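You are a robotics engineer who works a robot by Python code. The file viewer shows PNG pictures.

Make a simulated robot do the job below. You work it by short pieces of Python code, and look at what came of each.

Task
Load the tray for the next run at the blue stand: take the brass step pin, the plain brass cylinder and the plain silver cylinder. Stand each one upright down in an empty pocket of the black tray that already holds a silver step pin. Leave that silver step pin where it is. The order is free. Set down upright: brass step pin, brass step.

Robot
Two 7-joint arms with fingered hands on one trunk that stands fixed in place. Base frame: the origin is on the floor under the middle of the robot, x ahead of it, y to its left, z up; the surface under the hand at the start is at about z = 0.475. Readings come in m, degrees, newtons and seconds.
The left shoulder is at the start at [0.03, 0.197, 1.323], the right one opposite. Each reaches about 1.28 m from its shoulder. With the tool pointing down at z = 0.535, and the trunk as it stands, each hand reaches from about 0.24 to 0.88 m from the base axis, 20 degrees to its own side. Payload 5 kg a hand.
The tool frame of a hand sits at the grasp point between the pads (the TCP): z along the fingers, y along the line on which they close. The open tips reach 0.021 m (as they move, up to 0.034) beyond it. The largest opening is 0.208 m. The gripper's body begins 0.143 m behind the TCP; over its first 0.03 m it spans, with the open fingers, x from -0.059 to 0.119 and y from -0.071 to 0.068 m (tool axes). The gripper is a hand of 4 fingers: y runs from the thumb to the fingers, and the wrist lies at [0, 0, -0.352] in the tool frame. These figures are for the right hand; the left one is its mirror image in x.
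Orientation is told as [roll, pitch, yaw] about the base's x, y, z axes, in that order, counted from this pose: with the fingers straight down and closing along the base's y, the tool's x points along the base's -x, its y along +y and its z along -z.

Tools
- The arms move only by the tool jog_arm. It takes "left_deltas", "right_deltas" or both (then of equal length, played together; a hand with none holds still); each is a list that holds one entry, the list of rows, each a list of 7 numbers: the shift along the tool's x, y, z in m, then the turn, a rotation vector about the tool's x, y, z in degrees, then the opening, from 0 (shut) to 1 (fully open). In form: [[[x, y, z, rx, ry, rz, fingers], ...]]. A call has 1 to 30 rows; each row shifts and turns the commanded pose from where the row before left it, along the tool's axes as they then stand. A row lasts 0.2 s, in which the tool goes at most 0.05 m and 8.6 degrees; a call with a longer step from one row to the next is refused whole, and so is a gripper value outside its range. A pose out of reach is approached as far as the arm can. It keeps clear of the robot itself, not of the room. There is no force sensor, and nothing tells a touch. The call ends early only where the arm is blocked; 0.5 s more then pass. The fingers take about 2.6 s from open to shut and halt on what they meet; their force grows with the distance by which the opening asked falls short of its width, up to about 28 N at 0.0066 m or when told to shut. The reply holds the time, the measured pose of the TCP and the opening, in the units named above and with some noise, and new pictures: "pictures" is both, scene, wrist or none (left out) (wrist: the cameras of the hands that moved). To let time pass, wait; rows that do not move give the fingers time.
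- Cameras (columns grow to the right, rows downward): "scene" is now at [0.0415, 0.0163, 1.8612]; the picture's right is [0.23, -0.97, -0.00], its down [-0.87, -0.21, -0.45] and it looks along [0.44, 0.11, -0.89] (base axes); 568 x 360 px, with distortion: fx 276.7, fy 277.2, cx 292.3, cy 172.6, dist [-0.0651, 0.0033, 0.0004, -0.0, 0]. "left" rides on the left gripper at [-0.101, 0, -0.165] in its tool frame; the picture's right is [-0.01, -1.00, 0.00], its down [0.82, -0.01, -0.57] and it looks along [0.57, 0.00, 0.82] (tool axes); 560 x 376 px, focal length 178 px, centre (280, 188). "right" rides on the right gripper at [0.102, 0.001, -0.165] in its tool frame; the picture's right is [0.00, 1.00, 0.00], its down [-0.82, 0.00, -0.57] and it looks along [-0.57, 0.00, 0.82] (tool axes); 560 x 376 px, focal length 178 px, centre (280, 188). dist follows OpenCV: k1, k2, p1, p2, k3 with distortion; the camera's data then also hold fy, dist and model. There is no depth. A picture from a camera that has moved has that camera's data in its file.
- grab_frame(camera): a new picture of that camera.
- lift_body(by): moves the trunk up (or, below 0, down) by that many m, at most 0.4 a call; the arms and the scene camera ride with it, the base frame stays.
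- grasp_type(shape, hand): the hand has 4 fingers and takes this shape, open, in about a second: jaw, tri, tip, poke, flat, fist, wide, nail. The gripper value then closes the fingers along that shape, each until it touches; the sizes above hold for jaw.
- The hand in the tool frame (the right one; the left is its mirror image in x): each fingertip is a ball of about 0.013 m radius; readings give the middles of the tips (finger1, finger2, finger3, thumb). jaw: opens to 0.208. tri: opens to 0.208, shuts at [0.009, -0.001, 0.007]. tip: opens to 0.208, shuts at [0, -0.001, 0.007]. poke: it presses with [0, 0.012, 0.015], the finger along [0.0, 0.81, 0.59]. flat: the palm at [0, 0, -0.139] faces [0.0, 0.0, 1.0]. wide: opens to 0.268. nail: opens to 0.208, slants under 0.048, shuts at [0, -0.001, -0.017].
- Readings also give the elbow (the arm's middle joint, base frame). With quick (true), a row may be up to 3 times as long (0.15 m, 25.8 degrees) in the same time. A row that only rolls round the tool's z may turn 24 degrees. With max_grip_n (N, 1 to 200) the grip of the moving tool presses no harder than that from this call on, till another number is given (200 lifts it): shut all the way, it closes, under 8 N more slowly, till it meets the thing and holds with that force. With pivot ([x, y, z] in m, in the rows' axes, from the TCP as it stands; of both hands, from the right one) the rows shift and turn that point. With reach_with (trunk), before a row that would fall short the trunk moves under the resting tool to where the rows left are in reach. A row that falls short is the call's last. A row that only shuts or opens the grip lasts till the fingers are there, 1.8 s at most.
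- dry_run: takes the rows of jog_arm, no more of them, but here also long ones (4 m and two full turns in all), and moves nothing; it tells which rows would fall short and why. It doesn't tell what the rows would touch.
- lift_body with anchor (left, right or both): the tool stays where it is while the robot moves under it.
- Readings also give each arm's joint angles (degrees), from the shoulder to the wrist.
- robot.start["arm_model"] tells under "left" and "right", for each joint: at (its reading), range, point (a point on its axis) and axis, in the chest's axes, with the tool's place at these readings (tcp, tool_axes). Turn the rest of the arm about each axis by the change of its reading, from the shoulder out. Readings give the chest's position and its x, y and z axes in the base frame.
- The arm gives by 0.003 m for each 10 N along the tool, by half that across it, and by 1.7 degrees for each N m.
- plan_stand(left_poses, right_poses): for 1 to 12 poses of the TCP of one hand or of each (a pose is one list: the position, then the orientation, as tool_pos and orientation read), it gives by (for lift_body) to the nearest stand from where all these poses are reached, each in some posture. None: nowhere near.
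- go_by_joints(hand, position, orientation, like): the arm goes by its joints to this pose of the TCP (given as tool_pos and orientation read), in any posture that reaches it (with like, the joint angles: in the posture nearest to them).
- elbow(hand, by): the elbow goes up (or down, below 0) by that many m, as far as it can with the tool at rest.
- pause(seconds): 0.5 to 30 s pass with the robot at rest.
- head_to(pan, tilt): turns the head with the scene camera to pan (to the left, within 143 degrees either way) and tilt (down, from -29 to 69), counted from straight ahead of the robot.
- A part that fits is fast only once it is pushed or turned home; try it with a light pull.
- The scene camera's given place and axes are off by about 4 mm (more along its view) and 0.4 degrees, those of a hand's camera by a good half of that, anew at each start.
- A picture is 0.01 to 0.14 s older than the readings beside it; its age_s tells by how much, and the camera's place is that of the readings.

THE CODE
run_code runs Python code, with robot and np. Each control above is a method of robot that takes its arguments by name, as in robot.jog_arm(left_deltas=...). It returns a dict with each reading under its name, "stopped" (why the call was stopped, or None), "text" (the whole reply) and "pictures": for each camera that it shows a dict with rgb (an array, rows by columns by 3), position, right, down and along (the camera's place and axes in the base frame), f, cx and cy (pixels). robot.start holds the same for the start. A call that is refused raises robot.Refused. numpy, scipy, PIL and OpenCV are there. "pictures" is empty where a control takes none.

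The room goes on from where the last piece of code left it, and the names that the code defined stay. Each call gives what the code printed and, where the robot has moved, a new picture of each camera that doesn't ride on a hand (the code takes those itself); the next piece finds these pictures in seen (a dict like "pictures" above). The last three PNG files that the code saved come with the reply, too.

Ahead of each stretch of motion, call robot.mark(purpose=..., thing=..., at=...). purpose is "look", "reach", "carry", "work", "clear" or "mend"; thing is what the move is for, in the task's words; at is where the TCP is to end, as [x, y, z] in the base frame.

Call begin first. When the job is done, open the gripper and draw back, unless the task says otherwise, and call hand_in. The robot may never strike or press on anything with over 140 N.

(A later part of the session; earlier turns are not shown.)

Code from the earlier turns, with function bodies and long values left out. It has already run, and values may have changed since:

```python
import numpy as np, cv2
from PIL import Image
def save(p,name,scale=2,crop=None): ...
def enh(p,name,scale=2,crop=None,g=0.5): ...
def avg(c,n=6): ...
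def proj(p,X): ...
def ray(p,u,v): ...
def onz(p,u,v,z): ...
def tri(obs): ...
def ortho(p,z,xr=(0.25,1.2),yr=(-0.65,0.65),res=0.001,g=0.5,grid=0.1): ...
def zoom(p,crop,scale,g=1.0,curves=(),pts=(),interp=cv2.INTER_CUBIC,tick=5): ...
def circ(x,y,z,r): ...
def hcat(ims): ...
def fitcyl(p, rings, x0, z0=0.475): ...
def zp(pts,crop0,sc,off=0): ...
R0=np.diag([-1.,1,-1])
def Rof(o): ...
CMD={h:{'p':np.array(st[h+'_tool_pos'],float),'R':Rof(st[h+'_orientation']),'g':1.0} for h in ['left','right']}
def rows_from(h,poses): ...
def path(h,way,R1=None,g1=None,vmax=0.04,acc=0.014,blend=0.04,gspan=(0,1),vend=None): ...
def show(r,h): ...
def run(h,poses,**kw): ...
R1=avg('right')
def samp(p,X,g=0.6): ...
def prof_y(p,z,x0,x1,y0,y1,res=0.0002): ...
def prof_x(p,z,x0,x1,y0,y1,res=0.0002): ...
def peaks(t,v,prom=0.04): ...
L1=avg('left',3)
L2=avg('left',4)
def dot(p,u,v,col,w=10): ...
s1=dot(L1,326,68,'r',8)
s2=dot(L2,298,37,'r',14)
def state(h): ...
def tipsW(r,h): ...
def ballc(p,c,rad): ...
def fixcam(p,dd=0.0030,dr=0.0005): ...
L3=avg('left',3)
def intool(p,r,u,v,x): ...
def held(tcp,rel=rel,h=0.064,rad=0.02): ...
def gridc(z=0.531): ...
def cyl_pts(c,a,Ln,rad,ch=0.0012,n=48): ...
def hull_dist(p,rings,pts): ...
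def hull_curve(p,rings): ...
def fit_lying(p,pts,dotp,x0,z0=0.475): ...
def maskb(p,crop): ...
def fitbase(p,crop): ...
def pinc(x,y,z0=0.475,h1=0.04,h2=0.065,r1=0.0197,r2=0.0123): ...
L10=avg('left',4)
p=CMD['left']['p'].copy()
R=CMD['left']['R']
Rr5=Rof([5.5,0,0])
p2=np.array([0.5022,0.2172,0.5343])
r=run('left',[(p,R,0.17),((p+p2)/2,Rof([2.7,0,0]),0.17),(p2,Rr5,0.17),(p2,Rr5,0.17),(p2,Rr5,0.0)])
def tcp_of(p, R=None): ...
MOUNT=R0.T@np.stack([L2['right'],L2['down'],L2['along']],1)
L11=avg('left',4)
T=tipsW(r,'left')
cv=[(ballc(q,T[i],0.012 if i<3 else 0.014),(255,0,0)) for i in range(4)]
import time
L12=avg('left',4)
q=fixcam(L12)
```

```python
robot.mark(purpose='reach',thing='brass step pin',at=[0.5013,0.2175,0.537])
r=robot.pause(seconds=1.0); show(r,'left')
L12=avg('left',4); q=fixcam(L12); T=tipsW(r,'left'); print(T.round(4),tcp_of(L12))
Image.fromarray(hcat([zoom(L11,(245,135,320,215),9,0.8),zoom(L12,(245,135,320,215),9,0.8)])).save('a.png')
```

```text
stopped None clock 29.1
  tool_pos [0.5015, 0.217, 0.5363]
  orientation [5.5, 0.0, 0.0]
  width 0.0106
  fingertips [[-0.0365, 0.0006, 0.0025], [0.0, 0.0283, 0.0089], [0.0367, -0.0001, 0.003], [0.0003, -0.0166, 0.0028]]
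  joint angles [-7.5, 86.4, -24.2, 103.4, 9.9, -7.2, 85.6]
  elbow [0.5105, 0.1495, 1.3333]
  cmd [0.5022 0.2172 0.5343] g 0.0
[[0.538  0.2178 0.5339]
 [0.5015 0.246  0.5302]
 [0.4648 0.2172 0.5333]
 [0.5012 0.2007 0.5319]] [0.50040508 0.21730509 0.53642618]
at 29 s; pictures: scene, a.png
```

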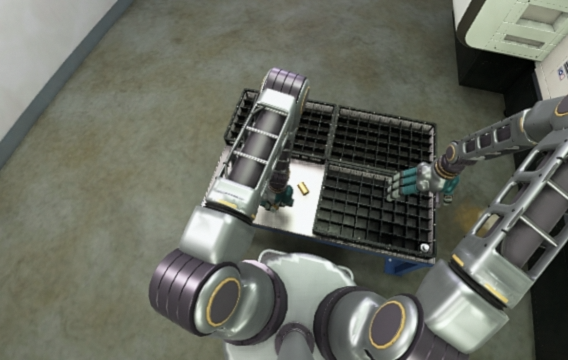

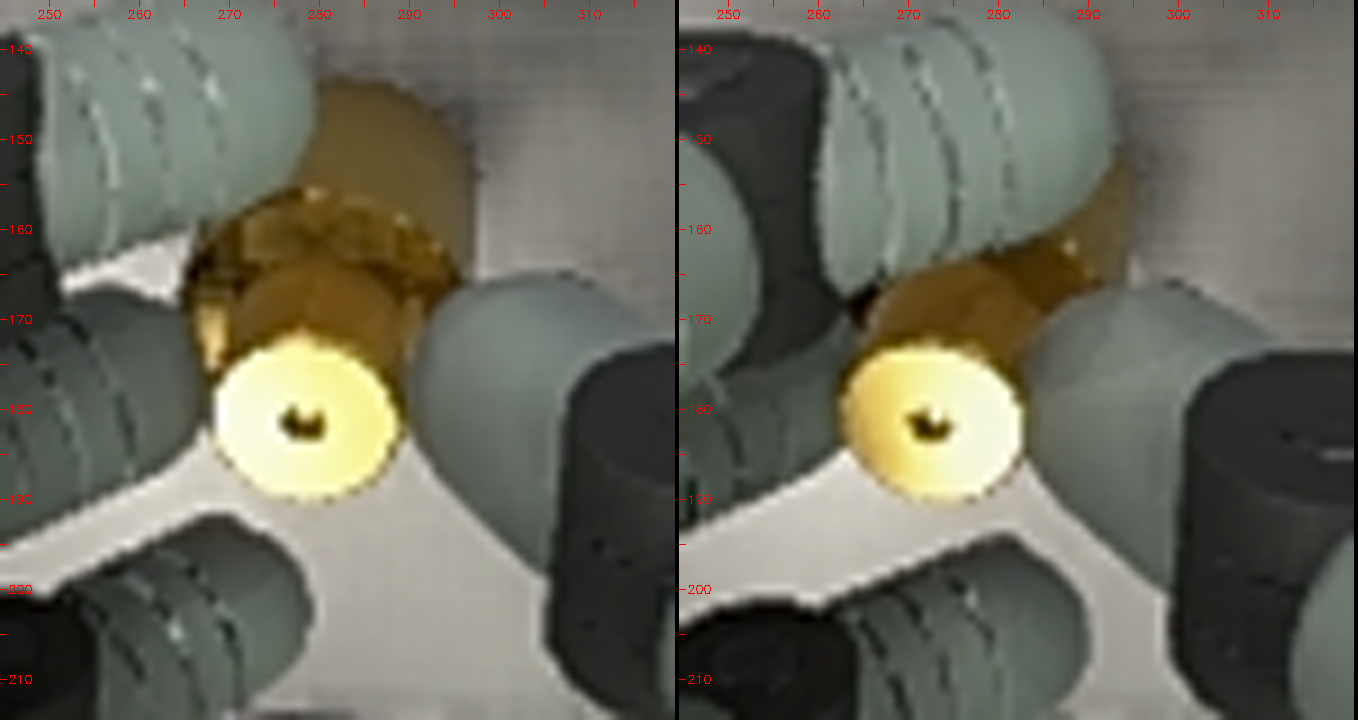

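```python
robot.mark(purpose='carry',thing='brass step pin',at=[0.508,-0.108,0.554])
p=CMD['left']['p']
poses=path('left',[p+[0,-0.002,0.014],[0.505,0.125,0.556]],vmax=0.02,acc=0.005,blend=0.012,vend=0.006)
print(len(poses))
r=run('left',poses)
L13=avg('left',4); T=tipsW(r,'left'); print(T.round(4),tcp_of(L13))
Image.fromarray(hcat([zoom(L12,(245,135,320,215),9,0.8),zoom(L13,(245,135,320,215),9,0.8)])).save('a.png')
R5=avg('right',4); Image.fromarray(zoom(R5,(470,30,560,150),9,0.8,tick=10)).save('b.png')
```

```text
8
stopped None clock 31.1
  tool_pos [0.5032, 0.1249, 0.5577]
  orientation [5.5, 0.0, 0.0]
  width 0.0091
  fingertips [[-0.0367, -0.0012, 0.0022], [0.0, 0.0283, 0.0089], [0.037, -0.0016, 0.003], [0.0003, -0.0166, 0.0028]]
  joint angles [-18.4, 87.6, -23.2, 104.1, 17.1, -4.5, 88.9]
  elbow [0.4898, 0.0648, 1.3562]
  cmd [0.505 0.125 0.556] g 0.0
[[0.5399 0.1239 0.5554]
 [0.5032 0.1539 0.5516]
 [0.4662 0.1236 0.5546]
 [0.5029 0.1086 0.5533]] [0.50316383 0.12491862 0.55781638]
at 31 s; pictures: scene, a.png, b.png
```

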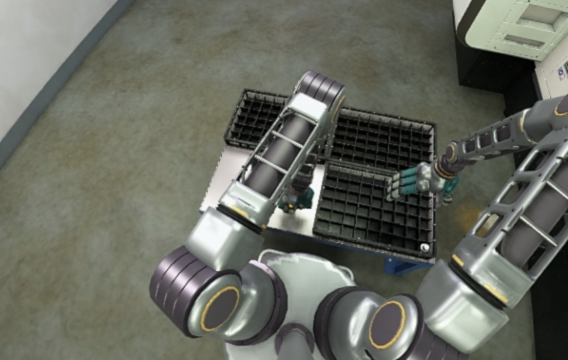

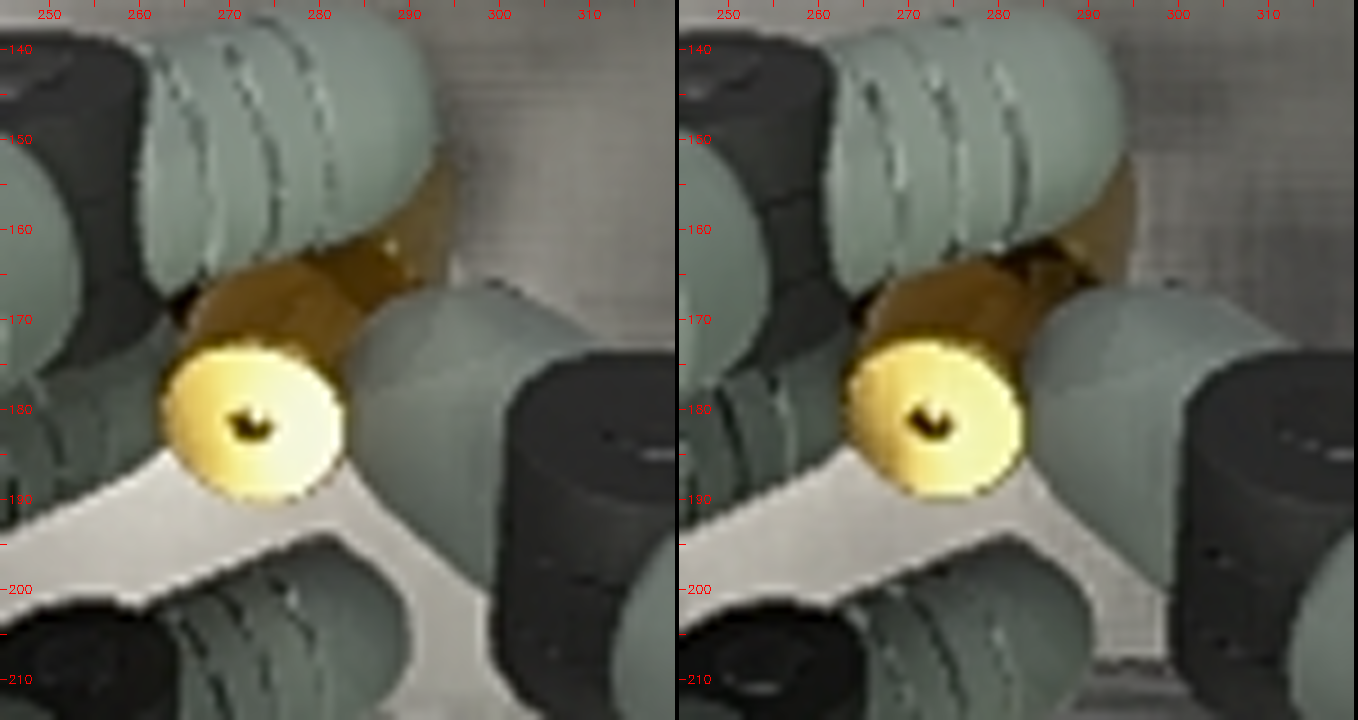

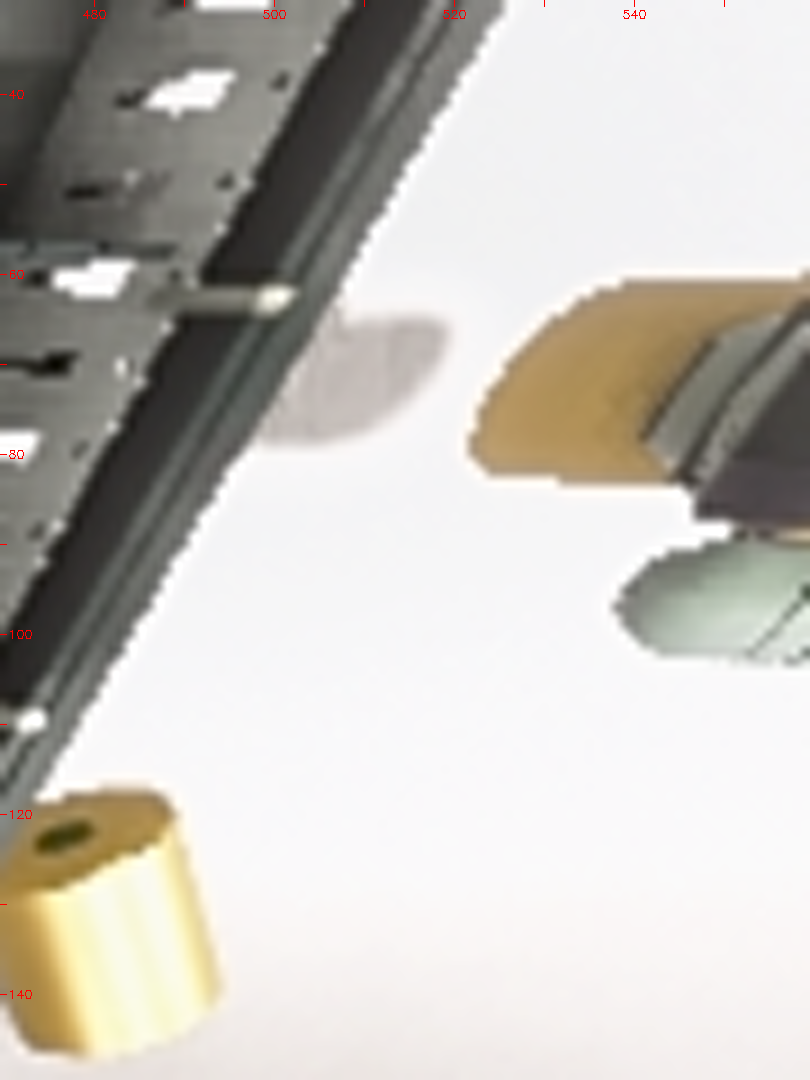

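```python
poses=path('left',[[0.507,0.075,0.628],[0.5105,-0.107,0.628],[0.5105,-0.107,0.599]],vmax=0.026,acc=0.006,blend=0.03,vend=0.005)
print(len(poses))
r=run('left',poses)
L14=avg('left',4); q=fixcam(L14); T=tipsW(r,'left'); t=tcp_of(L14); print(T.round(4),t)
GX=[0.4790,0.5398,0.6006,0.6614,0.7222]; GY=[-0.0715,-0.1338,-0.1962]
pc=pinc(t[0]+0.0003,t[1]+0.004,t[2]-0.0615)
Image.fromarray(hcat([zoom(L13,(245,135,320,215),8,0.8),zoom(q,(225,110,335,215),8,0.7,gridc()+pc)])).save('a.png')
R6=avg('right',4); Image.fromarray(zoom(R6,(400,30,520,130),10,0.7,gridc()+pc,tick=10)).save('b.png')
```

```text
15
stopped None clock 34.6
  tool_pos [0.5078, -0.1064, 0.6009]
  orientation [5.4, 0.0, 0.0]
  width 0.0083
  fingertips [[-0.0367, -0.0012, 0.0022], [0.0005, 0.0277, 0.0087], [0.037, -0.0016, 0.003], [0.0001, -0.0178, 0.0043]]
  joint angles [-45.0, 92.1, -24.6, 94.7, 28.8, 12.3, 103.0]
  elbow [0.3808, -0.1316, 1.3813]
  cmd [ 0.5105 -0.107   0.599 ] g 0.0
[[ 0.5445 -0.1074  0.5986]
 [ 0.5073 -0.078   0.5948]
 [ 0.4708 -0.1077  0.5978]
 [ 0.5077 -0.1237  0.5949]] [ 0.50718419 -0.10713609  0.6008285 ]
at 35 s; pictures: scene, a.png, b.png
```

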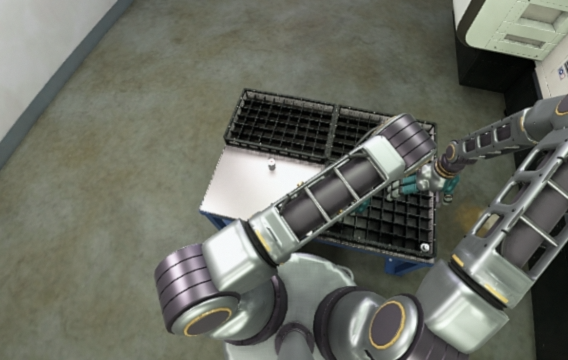

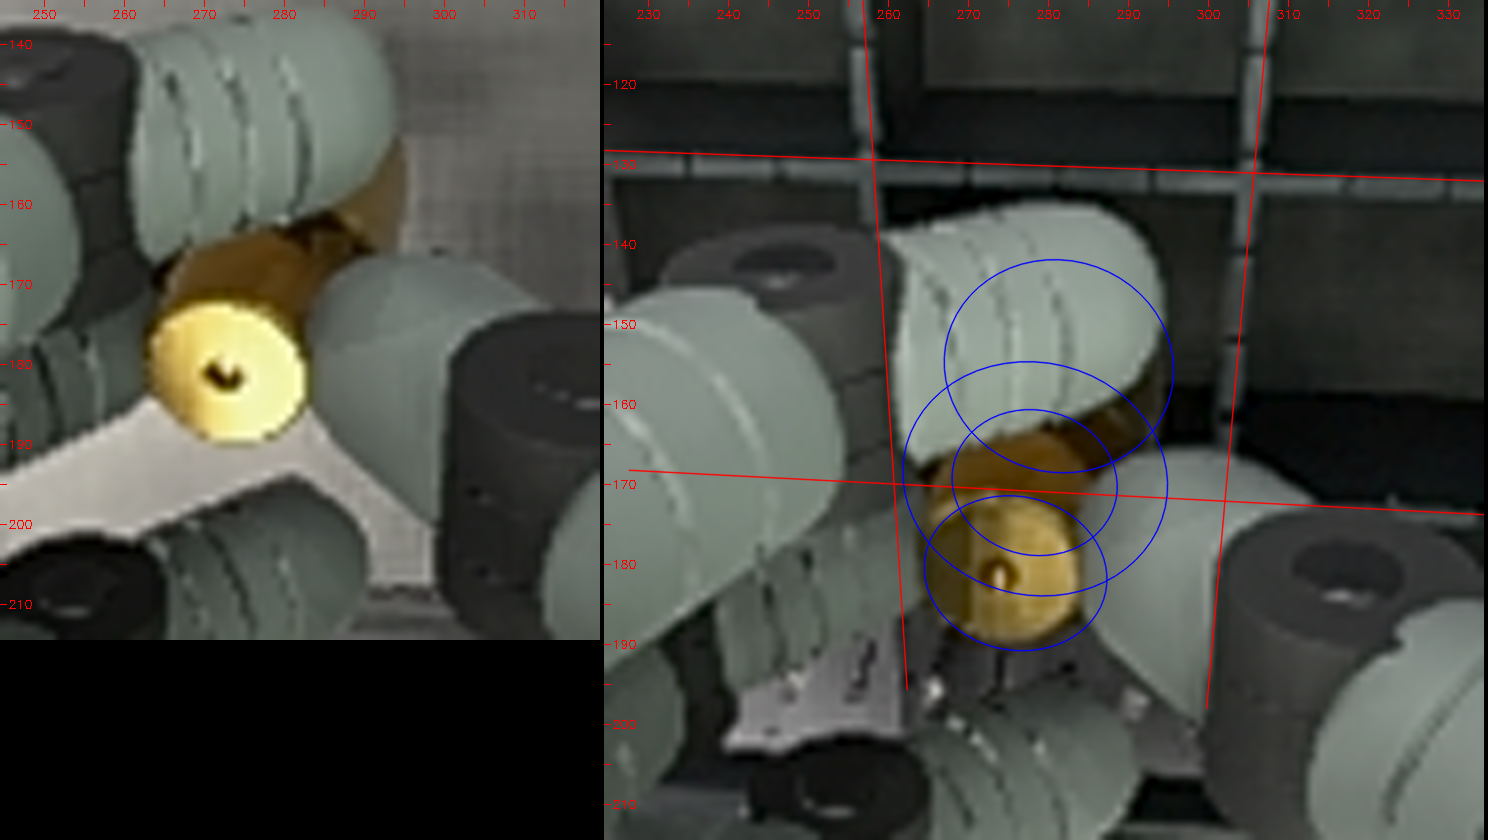

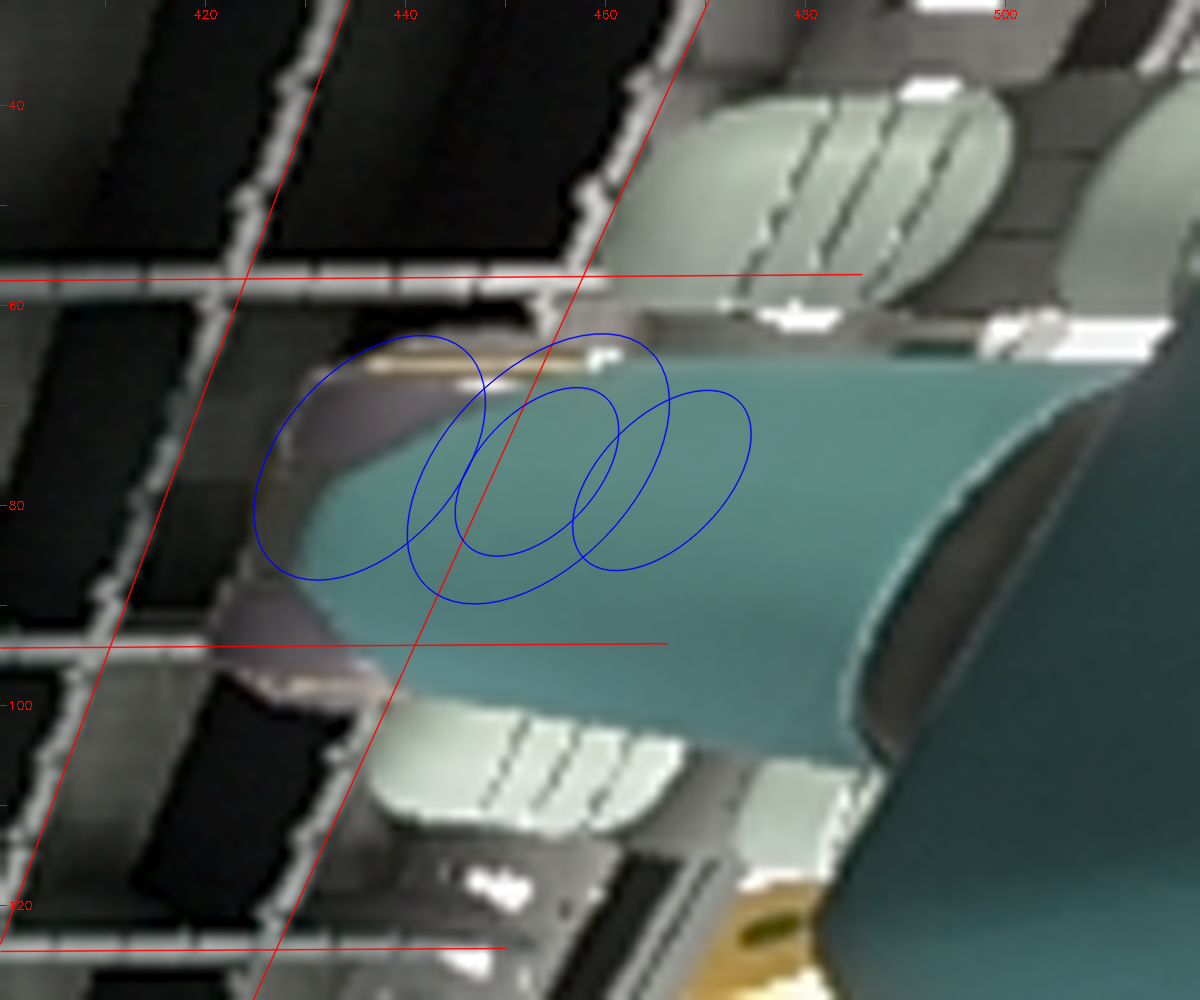

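```python
r=run('left',path('left',[[0.5108,-0.1062,0.5502]],vmax=0.014,acc=0.006,vend=0.003))
L15=avg('left',4); q=fixcam(L15); T=tipsW(r,'left'); t=tcp_of(L15); print(T.round(4),t)
pc=pinc(t[0]+0.0003,t[1]+0.004,t[2]-0.0615)
Image.fromarray(zoom(q,(215,115,345,225),10,0.7,gridc()+pc)).save('a.png')
R7=avg('right',4); Image.fromarray(zoom(R7,(380,30,500,130),10,0.7,tick=10)).save('b.png')
```

```text
stopped None clock 36.6
  tool_pos [0.5095, -0.1065, 0.5516]
  orientation [5.4, 0.1, 0.0]
  width 0.0061
  fingertips [[-0.0372, -0.0013, 0.0024], [-0.0006, 0.0276, 0.0097], [0.037, -0.0016, 0.003], [0.0003, -0.0181, 0.0049]]
  joint angles [-43.1, 97.5, -24.4, 89.4, 29.4, 11.9, 103.0]
  elbow [0.3844, -0.1273, 1.3353]
  cmd [ 0.5108 -0.1062  0.5502] g 0.0
[[ 0.5467 -0.1076  0.549 ]
 [ 0.5101 -0.0781  0.5445]
 [ 0.4725 -0.1078  0.5485]
 [ 0.5092 -0.1241  0.545 ]] [ 0.50892618 -0.10670839  0.55077634]
at 37 s; pictures: scene, a.png, b.png
```

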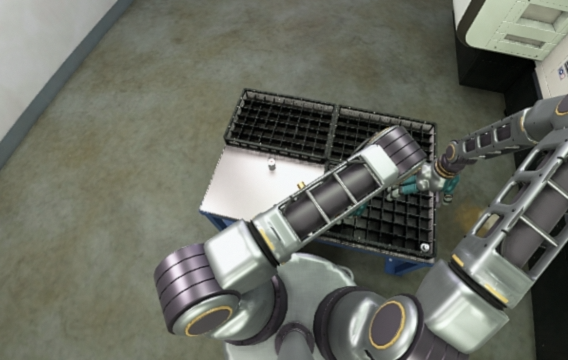

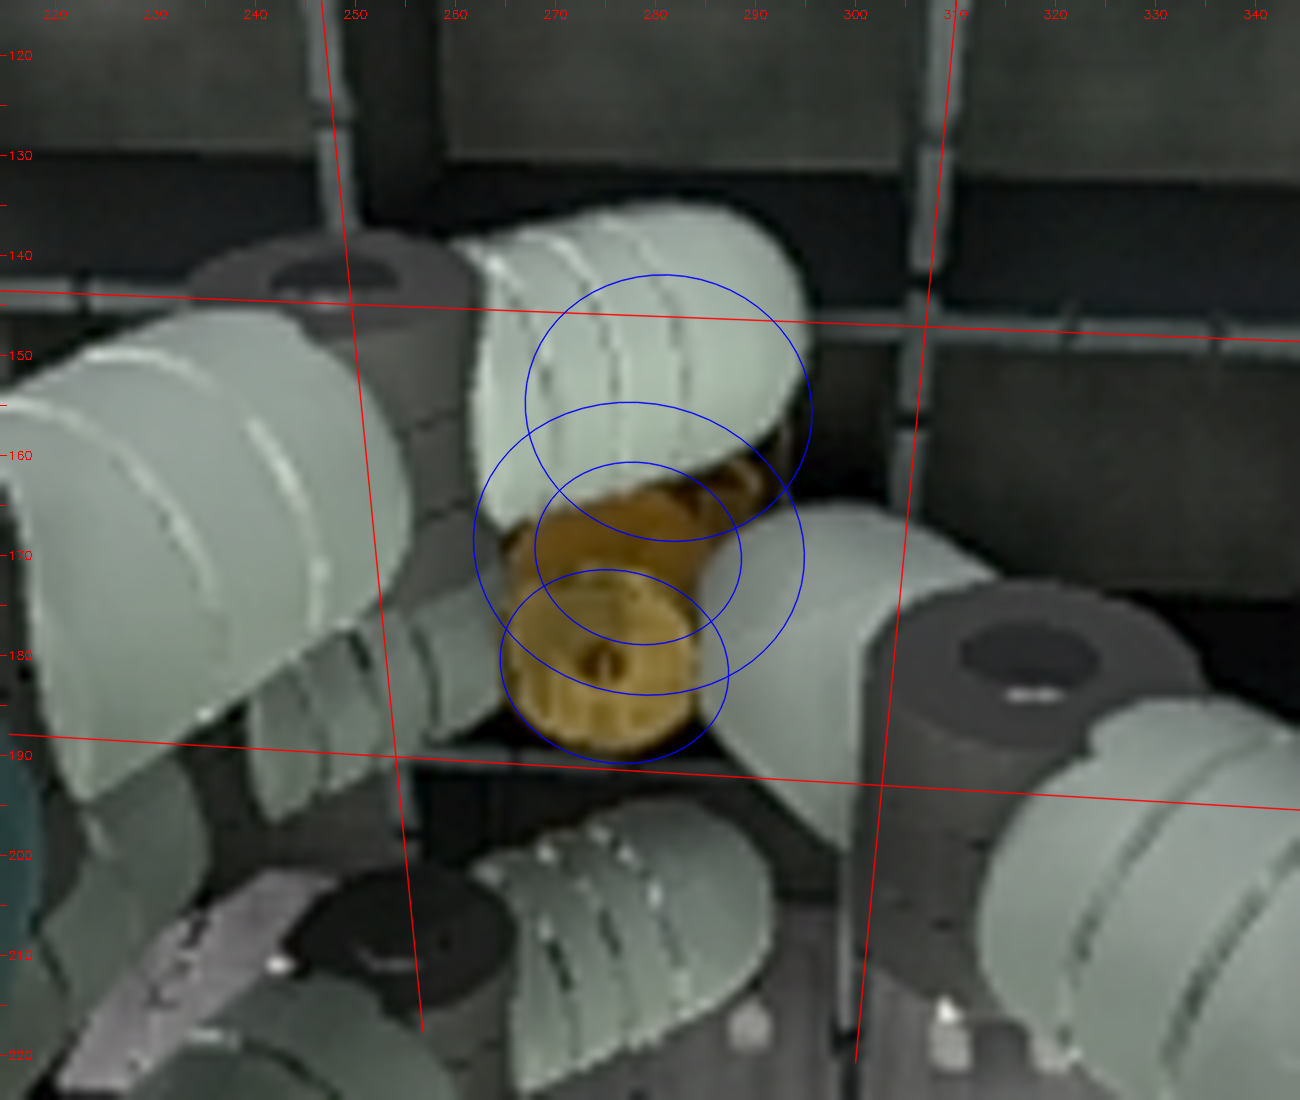

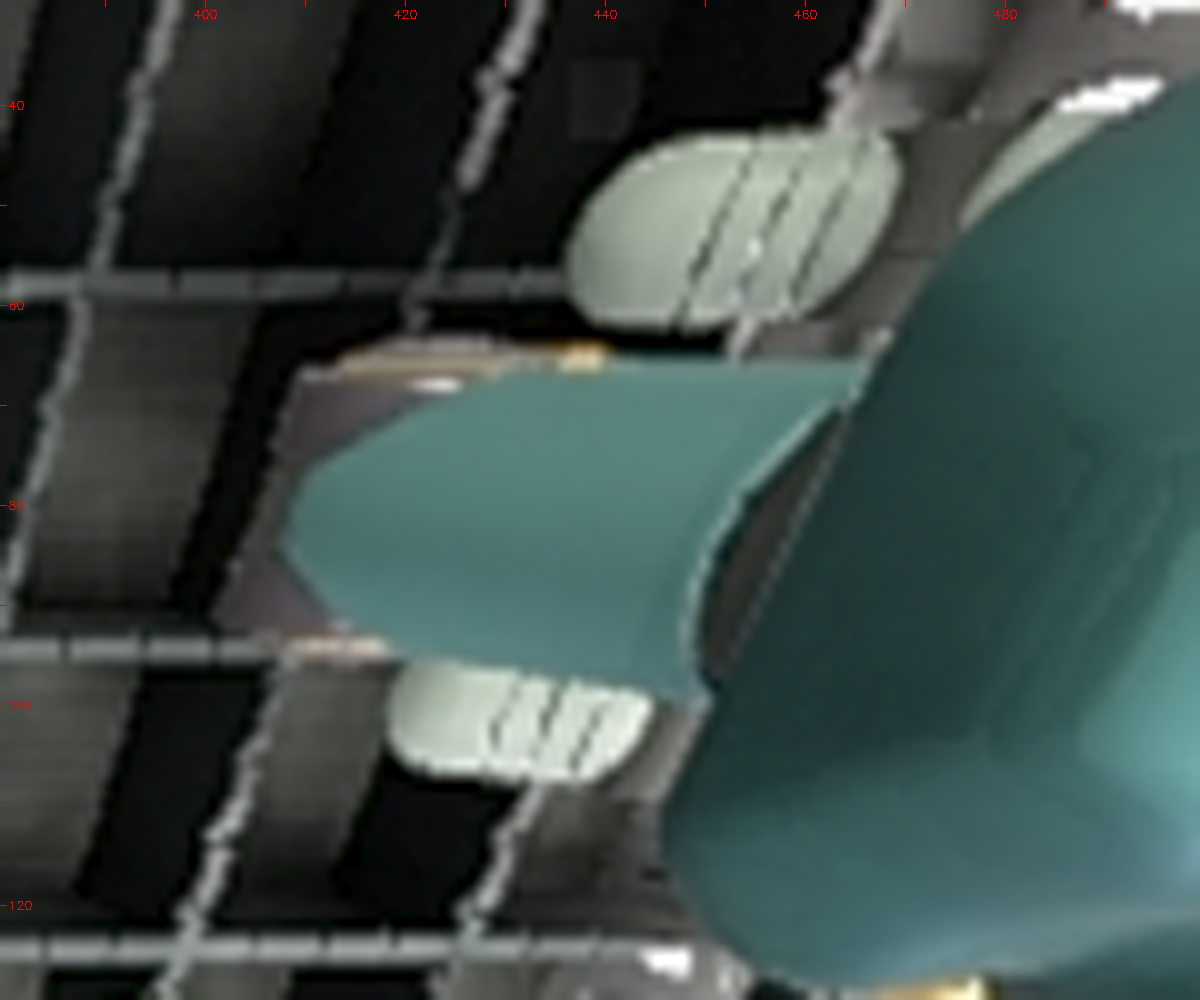

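```python
robot.mark(purpose='clear',thing='brass step pin',at=[0.509,-0.103,0.60])
p=CMD['left']['p'].copy(); R=CMD['left']['R']
p1=p+[0,0.0025,0.0015]
r=run('left',[(p1,R,0.10),(p1,R,0.17),(p1+[0,0,0.006],R,0.19),(p1+[0,0,0.02],R,0.22),(p1+[0,0,0.038],R,0.25),(p1+[0,0,0.05],R,0.28)])
L16=avg('left',4); q=fixcam(L16); t=tcp_of(L16); print(t)
Image.fromarray(zoom(q,(215,105,345,215),10,0.7,gridc()+pinc(0.509,-0.1025,0.484))).save('a.png')
```

```text
stopped None clock 39.1
  tool_pos [0.5092, -0.1037, 0.605]
  orientation [5.3, 0.0, 0.1]
  width 0.0571
  fingertips [[-0.0372, 0.0423, 0.0078], [0.0001, 0.0425, 0.0092], [0.0371, 0.0422, 0.0095], [0.0003, -0.0449, 0.0058]]
  joint angles [-44.9, 91.7, -24.7, 95.2, 29.4, 12.2, 102.1]
  elbow [0.3786, -0.1262, 1.3861]
  cmd [ 0.5108 -0.1037  0.6017] g 0.28
[ 0.50884684 -0.10419921  0.60416704]
at 39 s; pictures: scene, a.png
```

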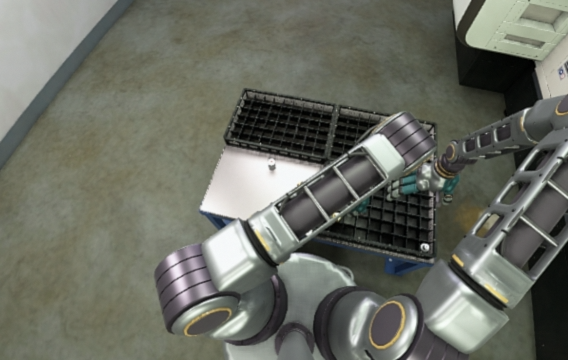

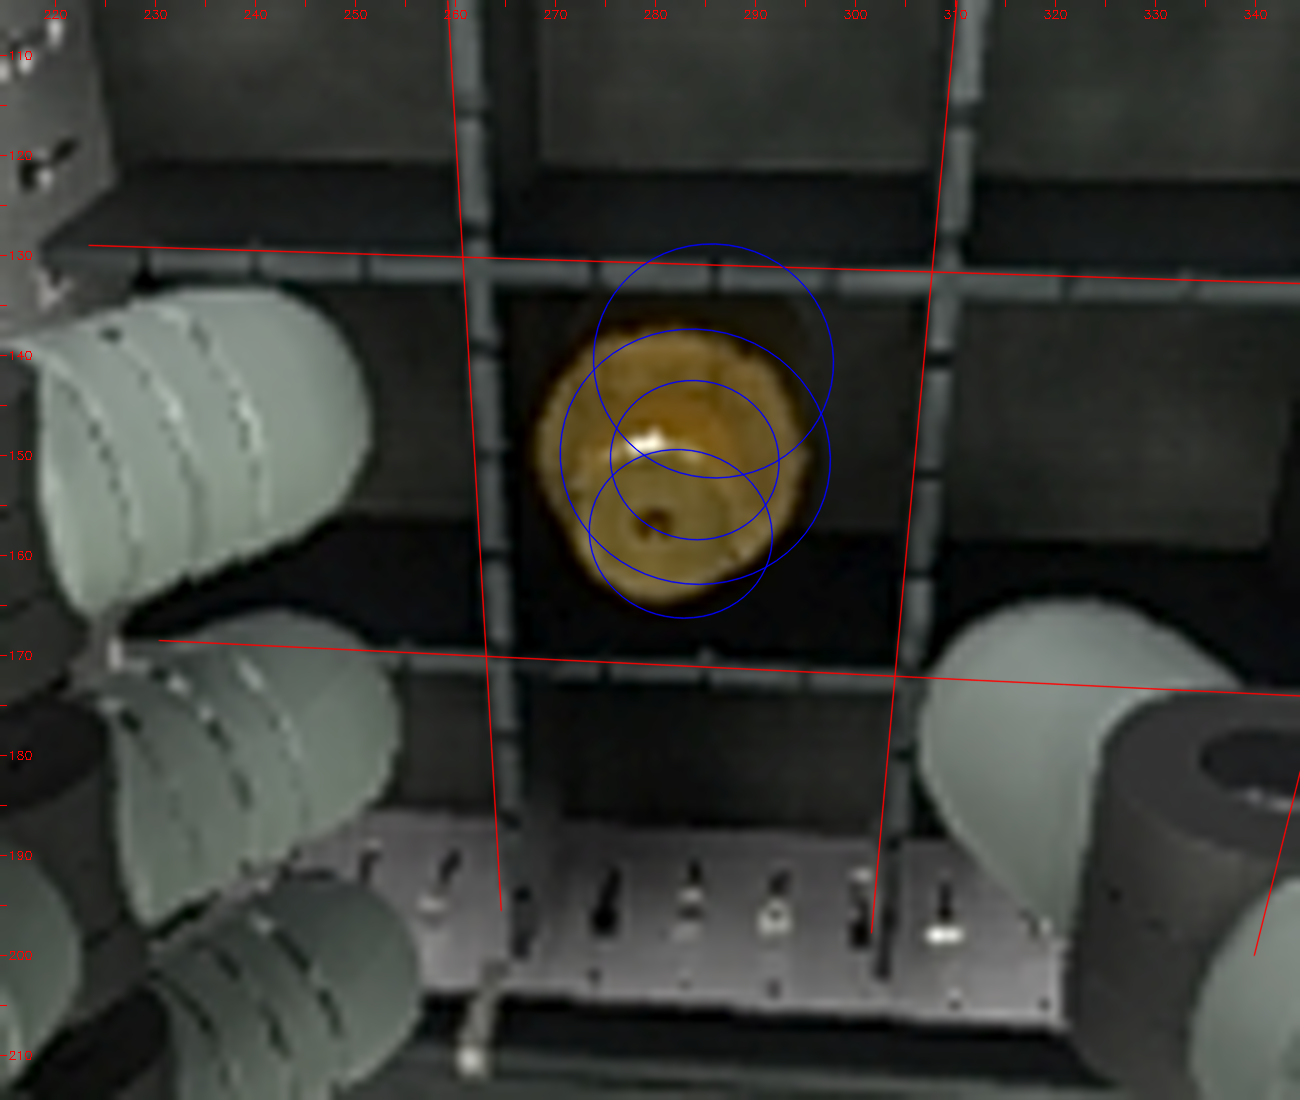

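```python
R8=avg('right',4)
for nm,p in [('R1',R1),('R6',R6),('R7',R7),('R8',R8)]:
    p=dict(p); 
    for k in ['position','right','down','along']: p[k]=R1[k]
    ys,vv=prof_y(p,0.531,0.55,0.59,-0.54,-0.22); print(nm,'y',peaks(ys,vv),end=' ')
    ys,vv=prof_y(p,0.531,0.67,0.71,-0.54,-0.22); print('y far',peaks(ys,vv),end=' ')
    xs,vv=prof_x(p,0.531,0.45,0.75,-0.44,-0.40); print('x',peaks(xs,vv))
Image.fromarray(np.vstack([zoom(R1,(150,0,560,110),3.5,0.7,tick=0),zoom(R8,(150,0,560,110),3.5,0.7,tick=0)])).save('a.png')
enh(L16,'l.png',2.5,None,0.7)
```

```text
R1 y [-0.51   -0.4476 -0.3842 -0.322  -0.2598] y far [-0.51   -0.4478 -0.3846 -0.3226 -0.26   -0.223 ] x [0.4784 0.5384 0.6002 0.6596 0.7208]
R6 y [-0.5096 -0.4472 -0.3834 -0.3212 -0.259 ] y far [-0.51   -0.4472 -0.3844 -0.3218 -0.2592] x [0.4786 0.5394 0.6002 0.6604 0.7212]
R7 y [-0.5098 -0.4474 -0.3834 -0.3214 -0.2592] y far [-0.51   -0.4474 -0.3846 -0.322  -0.2594] x [0.4786 0.5394 0.6002 0.6604 0.7212]
R8 y [-0.5126 -0.4502 -0.3874 -0.3242 -0.2618 -0.224 ] y far [-0.5126 -0.4498 -0.3872 -0.3244 -0.2618 -0.224 ] x [0.4804 0.5398 0.6004 0.6618 0.7218]
at 39 s; pictures: a.png, l.png
```

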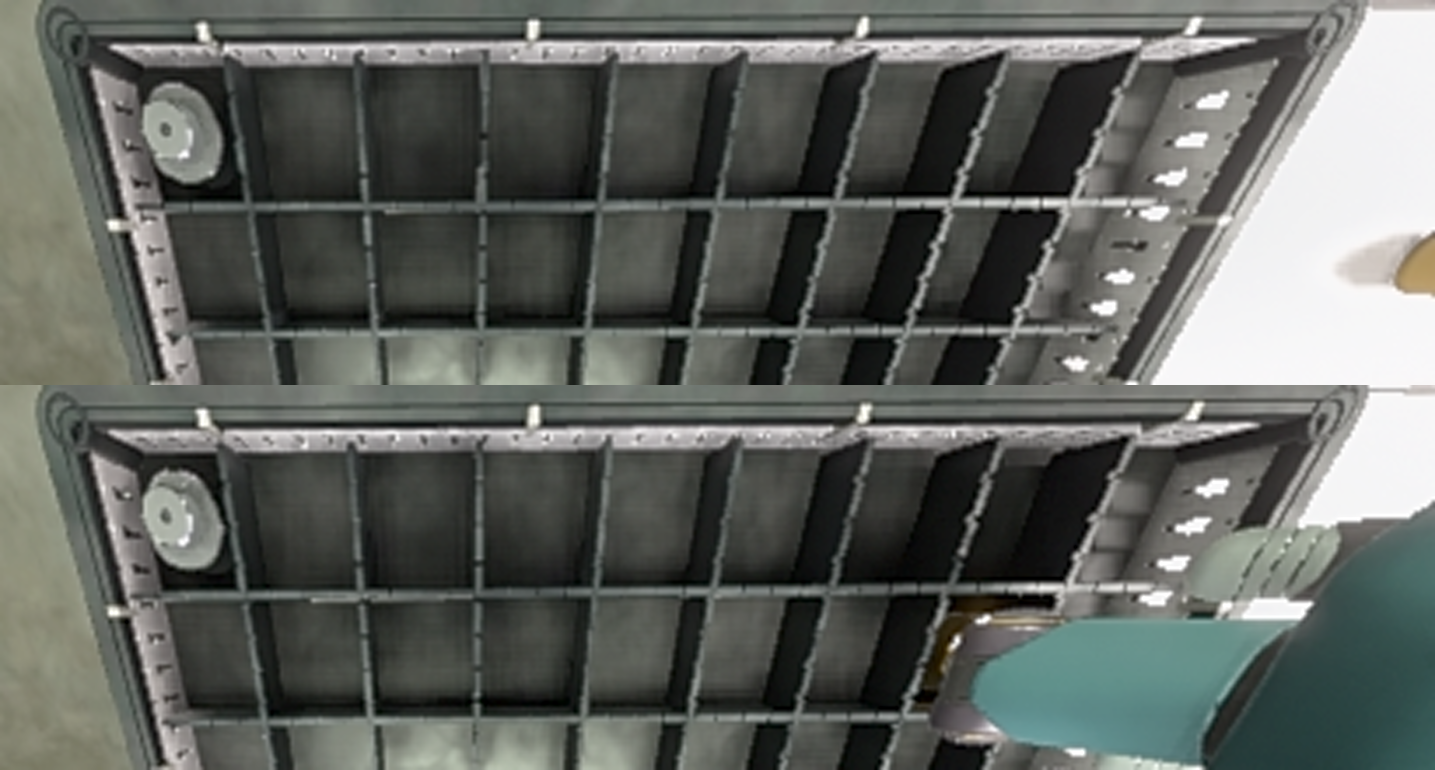

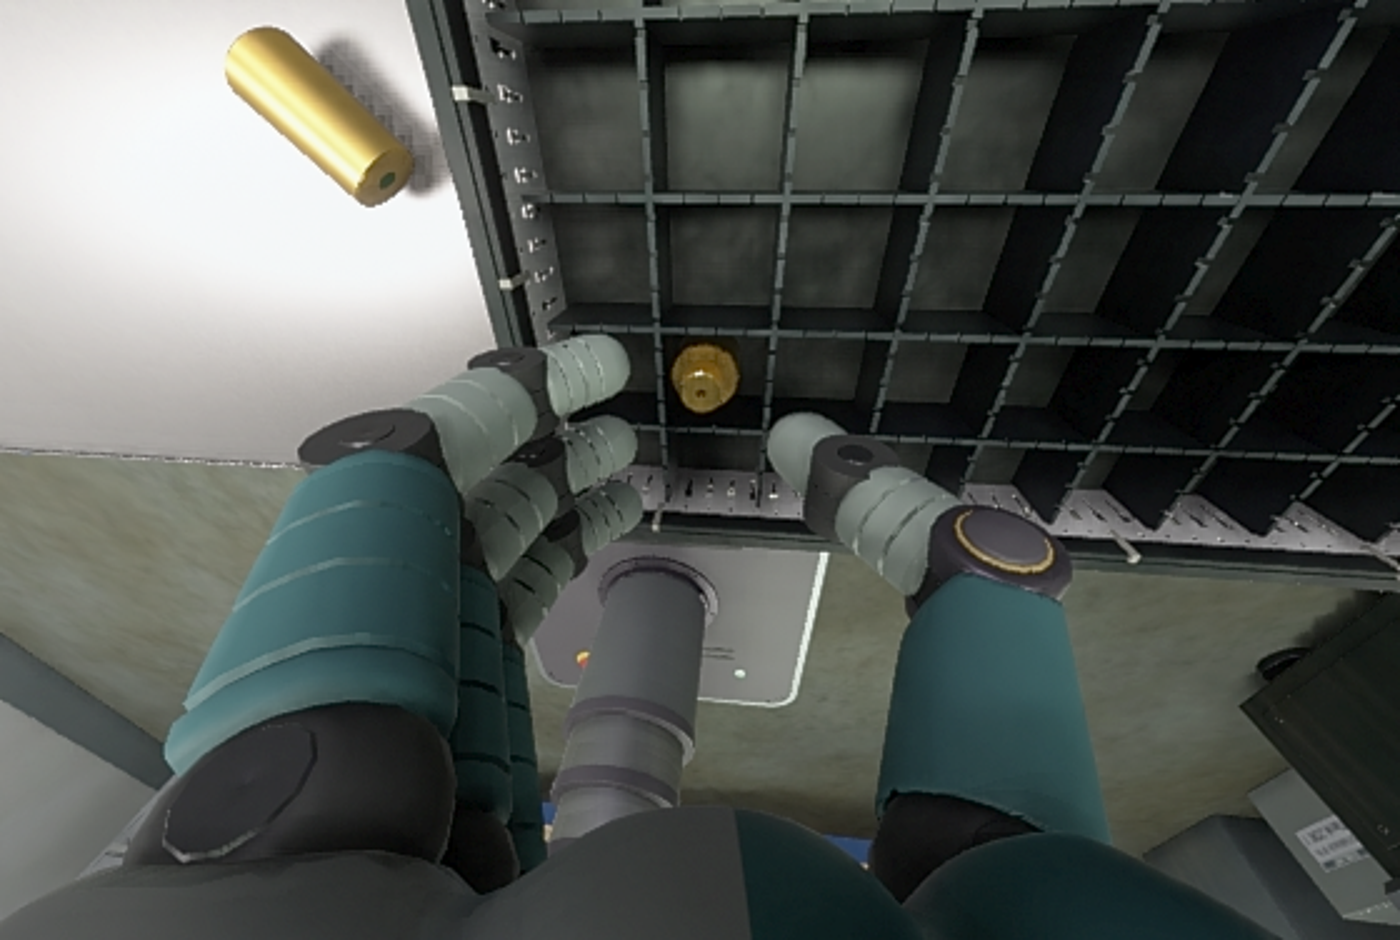

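```python
GY=[g-0.003 for g in GY]
robot.mark(purpose='reach',thing='plain silver cylinder',at=[0.724,0.299,0.537])
Rr4=Rof([4.2,0,0])
poses=path('left',[[0.535,-0.05,0.622],[0.725,0.299,0.622],[0.725,0.299,0.583]],R1=Rr4,g1=0.31,vmax=0.045,acc=0.013,blend=0.06,vend=0.008)
r=run('left',poses)
L17=avg('left',4); q=fixcam(L17); t=tcp_of(L17); print(t)
sd=dot(L17,281,163,'r',12); print(sd)
print(tri([(fixcam(L1),*s1),(fixcam(L2),*s2),(fixcam(L3),*dot(L3,311,28,'r',16)),(q,*sd)]))
def cylc(x,y,z0=0.475,h=0.065,rad=0.0197): return [(circ(x,y,z0,rad),(0,0,255)),(circ(x,y,z0+h,rad),(0,0,255))]
Image.fromarray(zoom(q,(215,110,345,215),10,1.0,cylc(0.724,0.2985))).save('a.png')
enh(L17,'l.png',2.5,None,0.8)
```

```text
stopped None clock 43.3
  tool_pos [0.724, 0.2974, 0.5847]
  orientation [4.3, 0.0, -0.2]
  width 0.0626
  fingertips [[-0.0372, 0.0457, 0.0081], [-0.0004, 0.0446, 0.0098], [0.0367, 0.0441, 0.0096], [0.0002, -0.0475, 0.0065]]
  joint angles [-1.9, 85.0, -29.7, 72.7, 13.5, 23.0, 76.5]
  elbow [0.5108, 0.2046, 1.3255]
  cmd [0.725 0.299 0.583] g 0.31
[0.72384603 0.29763239 0.58505716]
(np.float64(281.99075001472926), np.float64(162.26288811642019))
(array([0.72314042, 0.29854952, 0.54088613]), [array([ 0.2, -0.6]), array([ 0.2, -0.3]), array([-0.4,  1.8]), array([-0.1,  0.1])])
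at 43 s; pictures: scene, a.png, l.png
```

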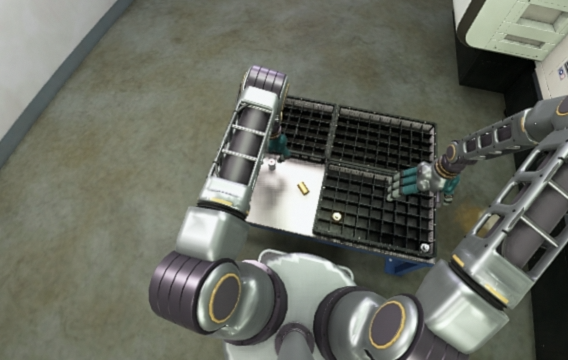

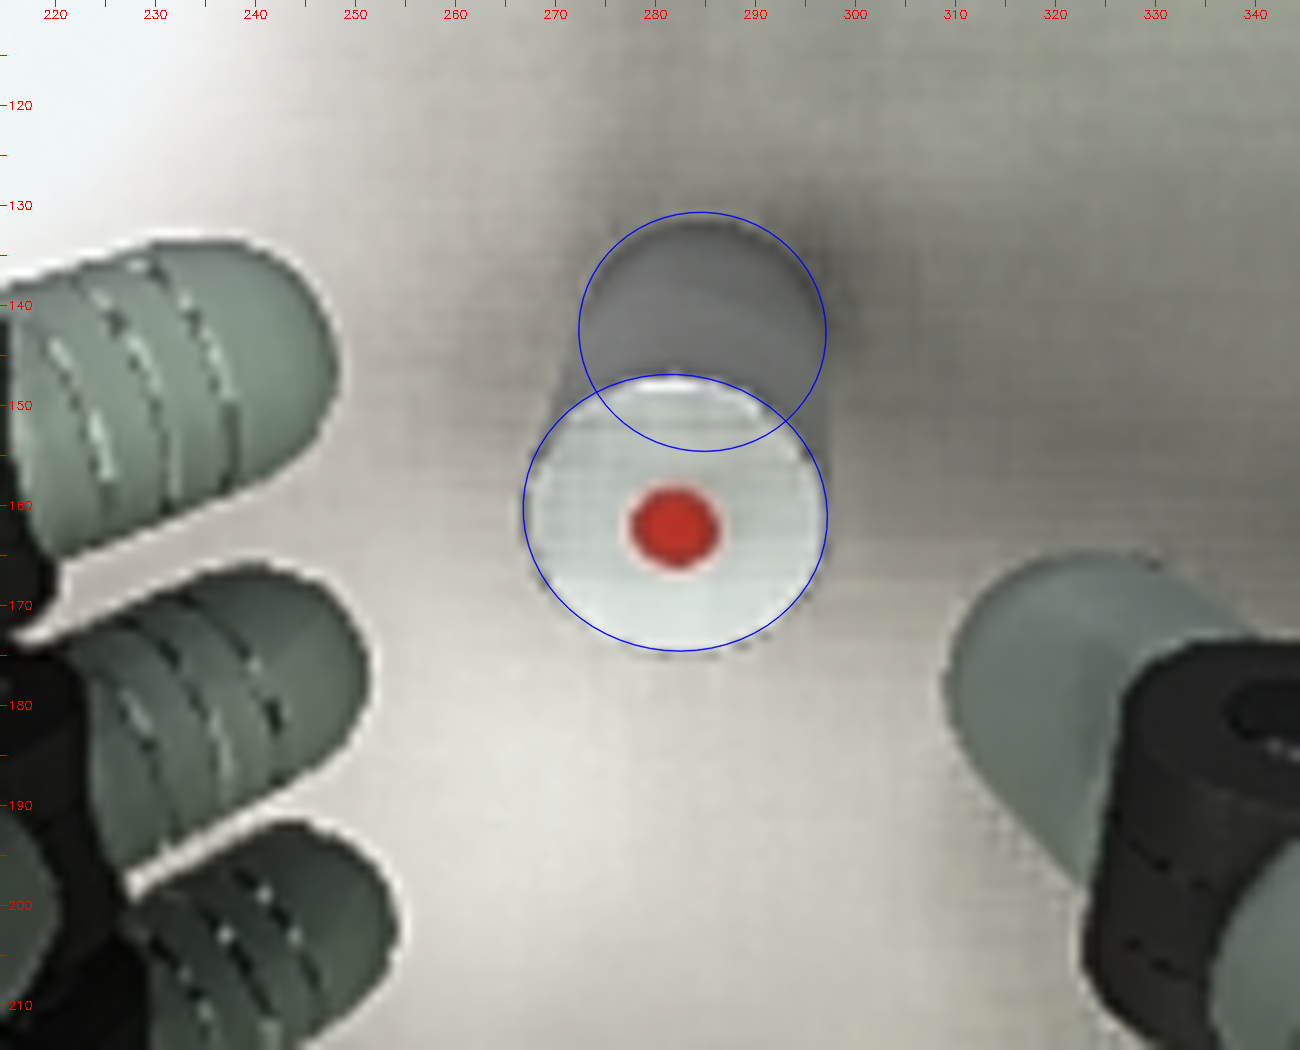

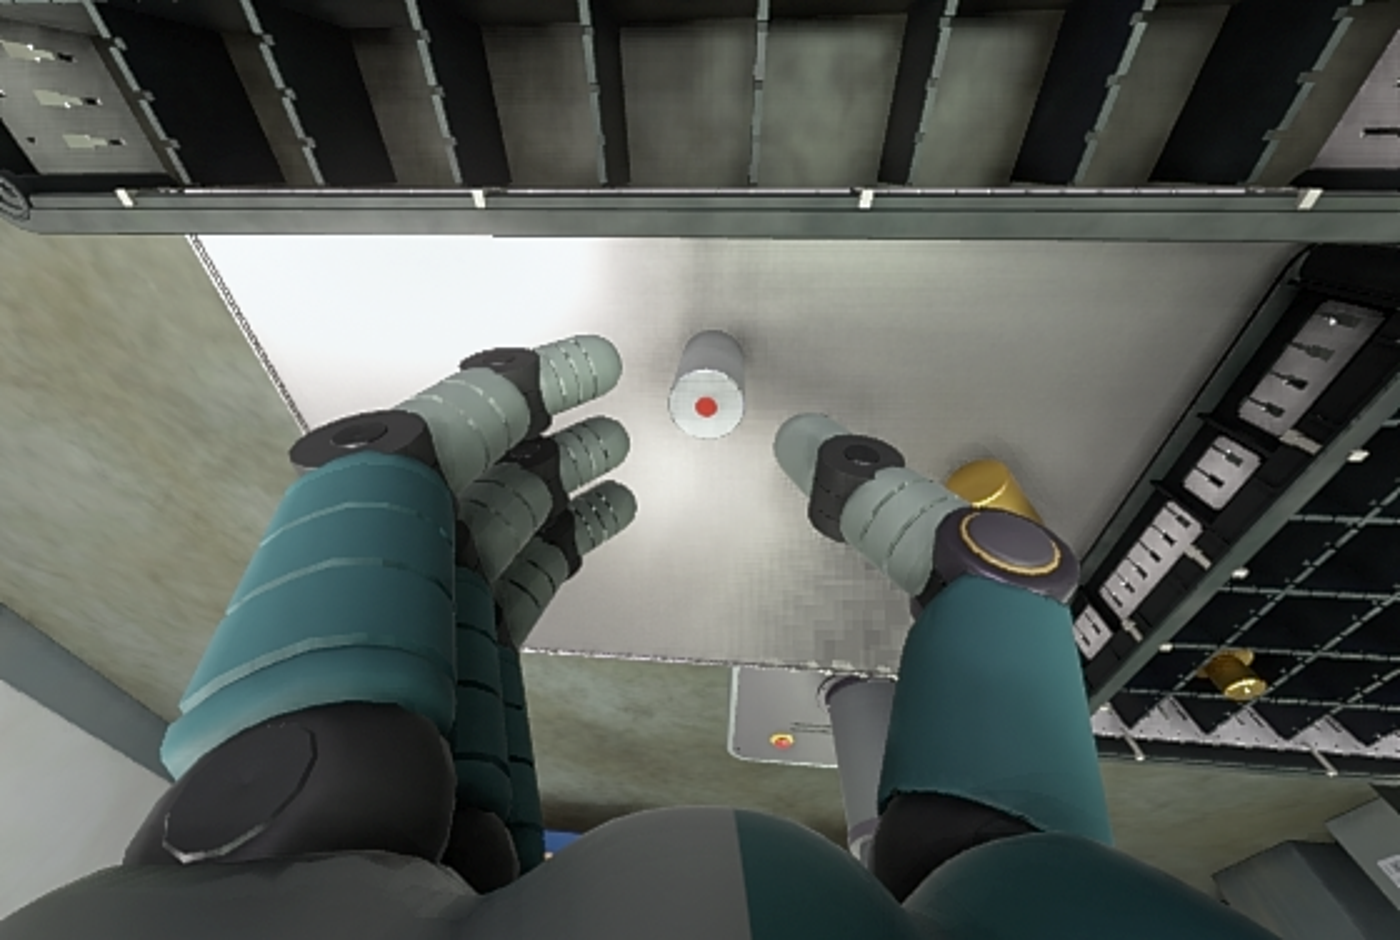

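```python
off=np.array([-0.0010,-0.0012,0.0019]); tgt=np.array([0.7235,0.2988,0.5368])
poses=path('left',[tgt-off],g1=0.27,vmax=0.018,acc=0.008,vend=0.005)
p,R,_=poses[-1]
poses+=[(p,R,0.25),(p,R,0.0),(p,R,0.0),(p,R,0.0)]
r=run('left',poses)
L18=avg('left',4); q=fixcam(L18); T=tipsW(r,'left'); print(T.round(4),tcp_of(L18)); print(dot(L18,278,182,'r',12))
cv=[(ballc(q,T[i],0.012 if i<3 else 0.014),(255,0,0)) for i in range(4)]
Image.fromarray(zoom(q,(220,125,345,220),11,0.9,cv+cylc(0.7234,0.2986))).save('a.png')
```

```text
stopped None clock 47.1
  tool_pos [0.7228, 0.2972, 0.5372]
  orientation [4.3, 0.0, -0.2]
  width 0.0267
  fingertips [[-0.0372, 0.0159, 0.0077], [0.0002, 0.0326, 0.0078], [0.0372, 0.0147, 0.0087], [0.0, -0.0347, 0.006]]
  joint angles [0.4, 90.3, -29.7, 66.7, 13.9, 23.2, 76.9]
  elbow [0.5094, 0.2031, 1.2766]
  cmd [0.7245 0.3    0.5349] g 0.0
[[0.7601 0.3135 0.5307]
 [0.7227 0.3303 0.5319]
 [0.6857 0.3126 0.5296]
 [0.7227 0.263  0.5286]] [0.7234267  0.29874365 0.53693236]
(np.float64(279.2793686583991), np.float64(181.79165727170238))
at 47 s; pictures: scene, a.png
```

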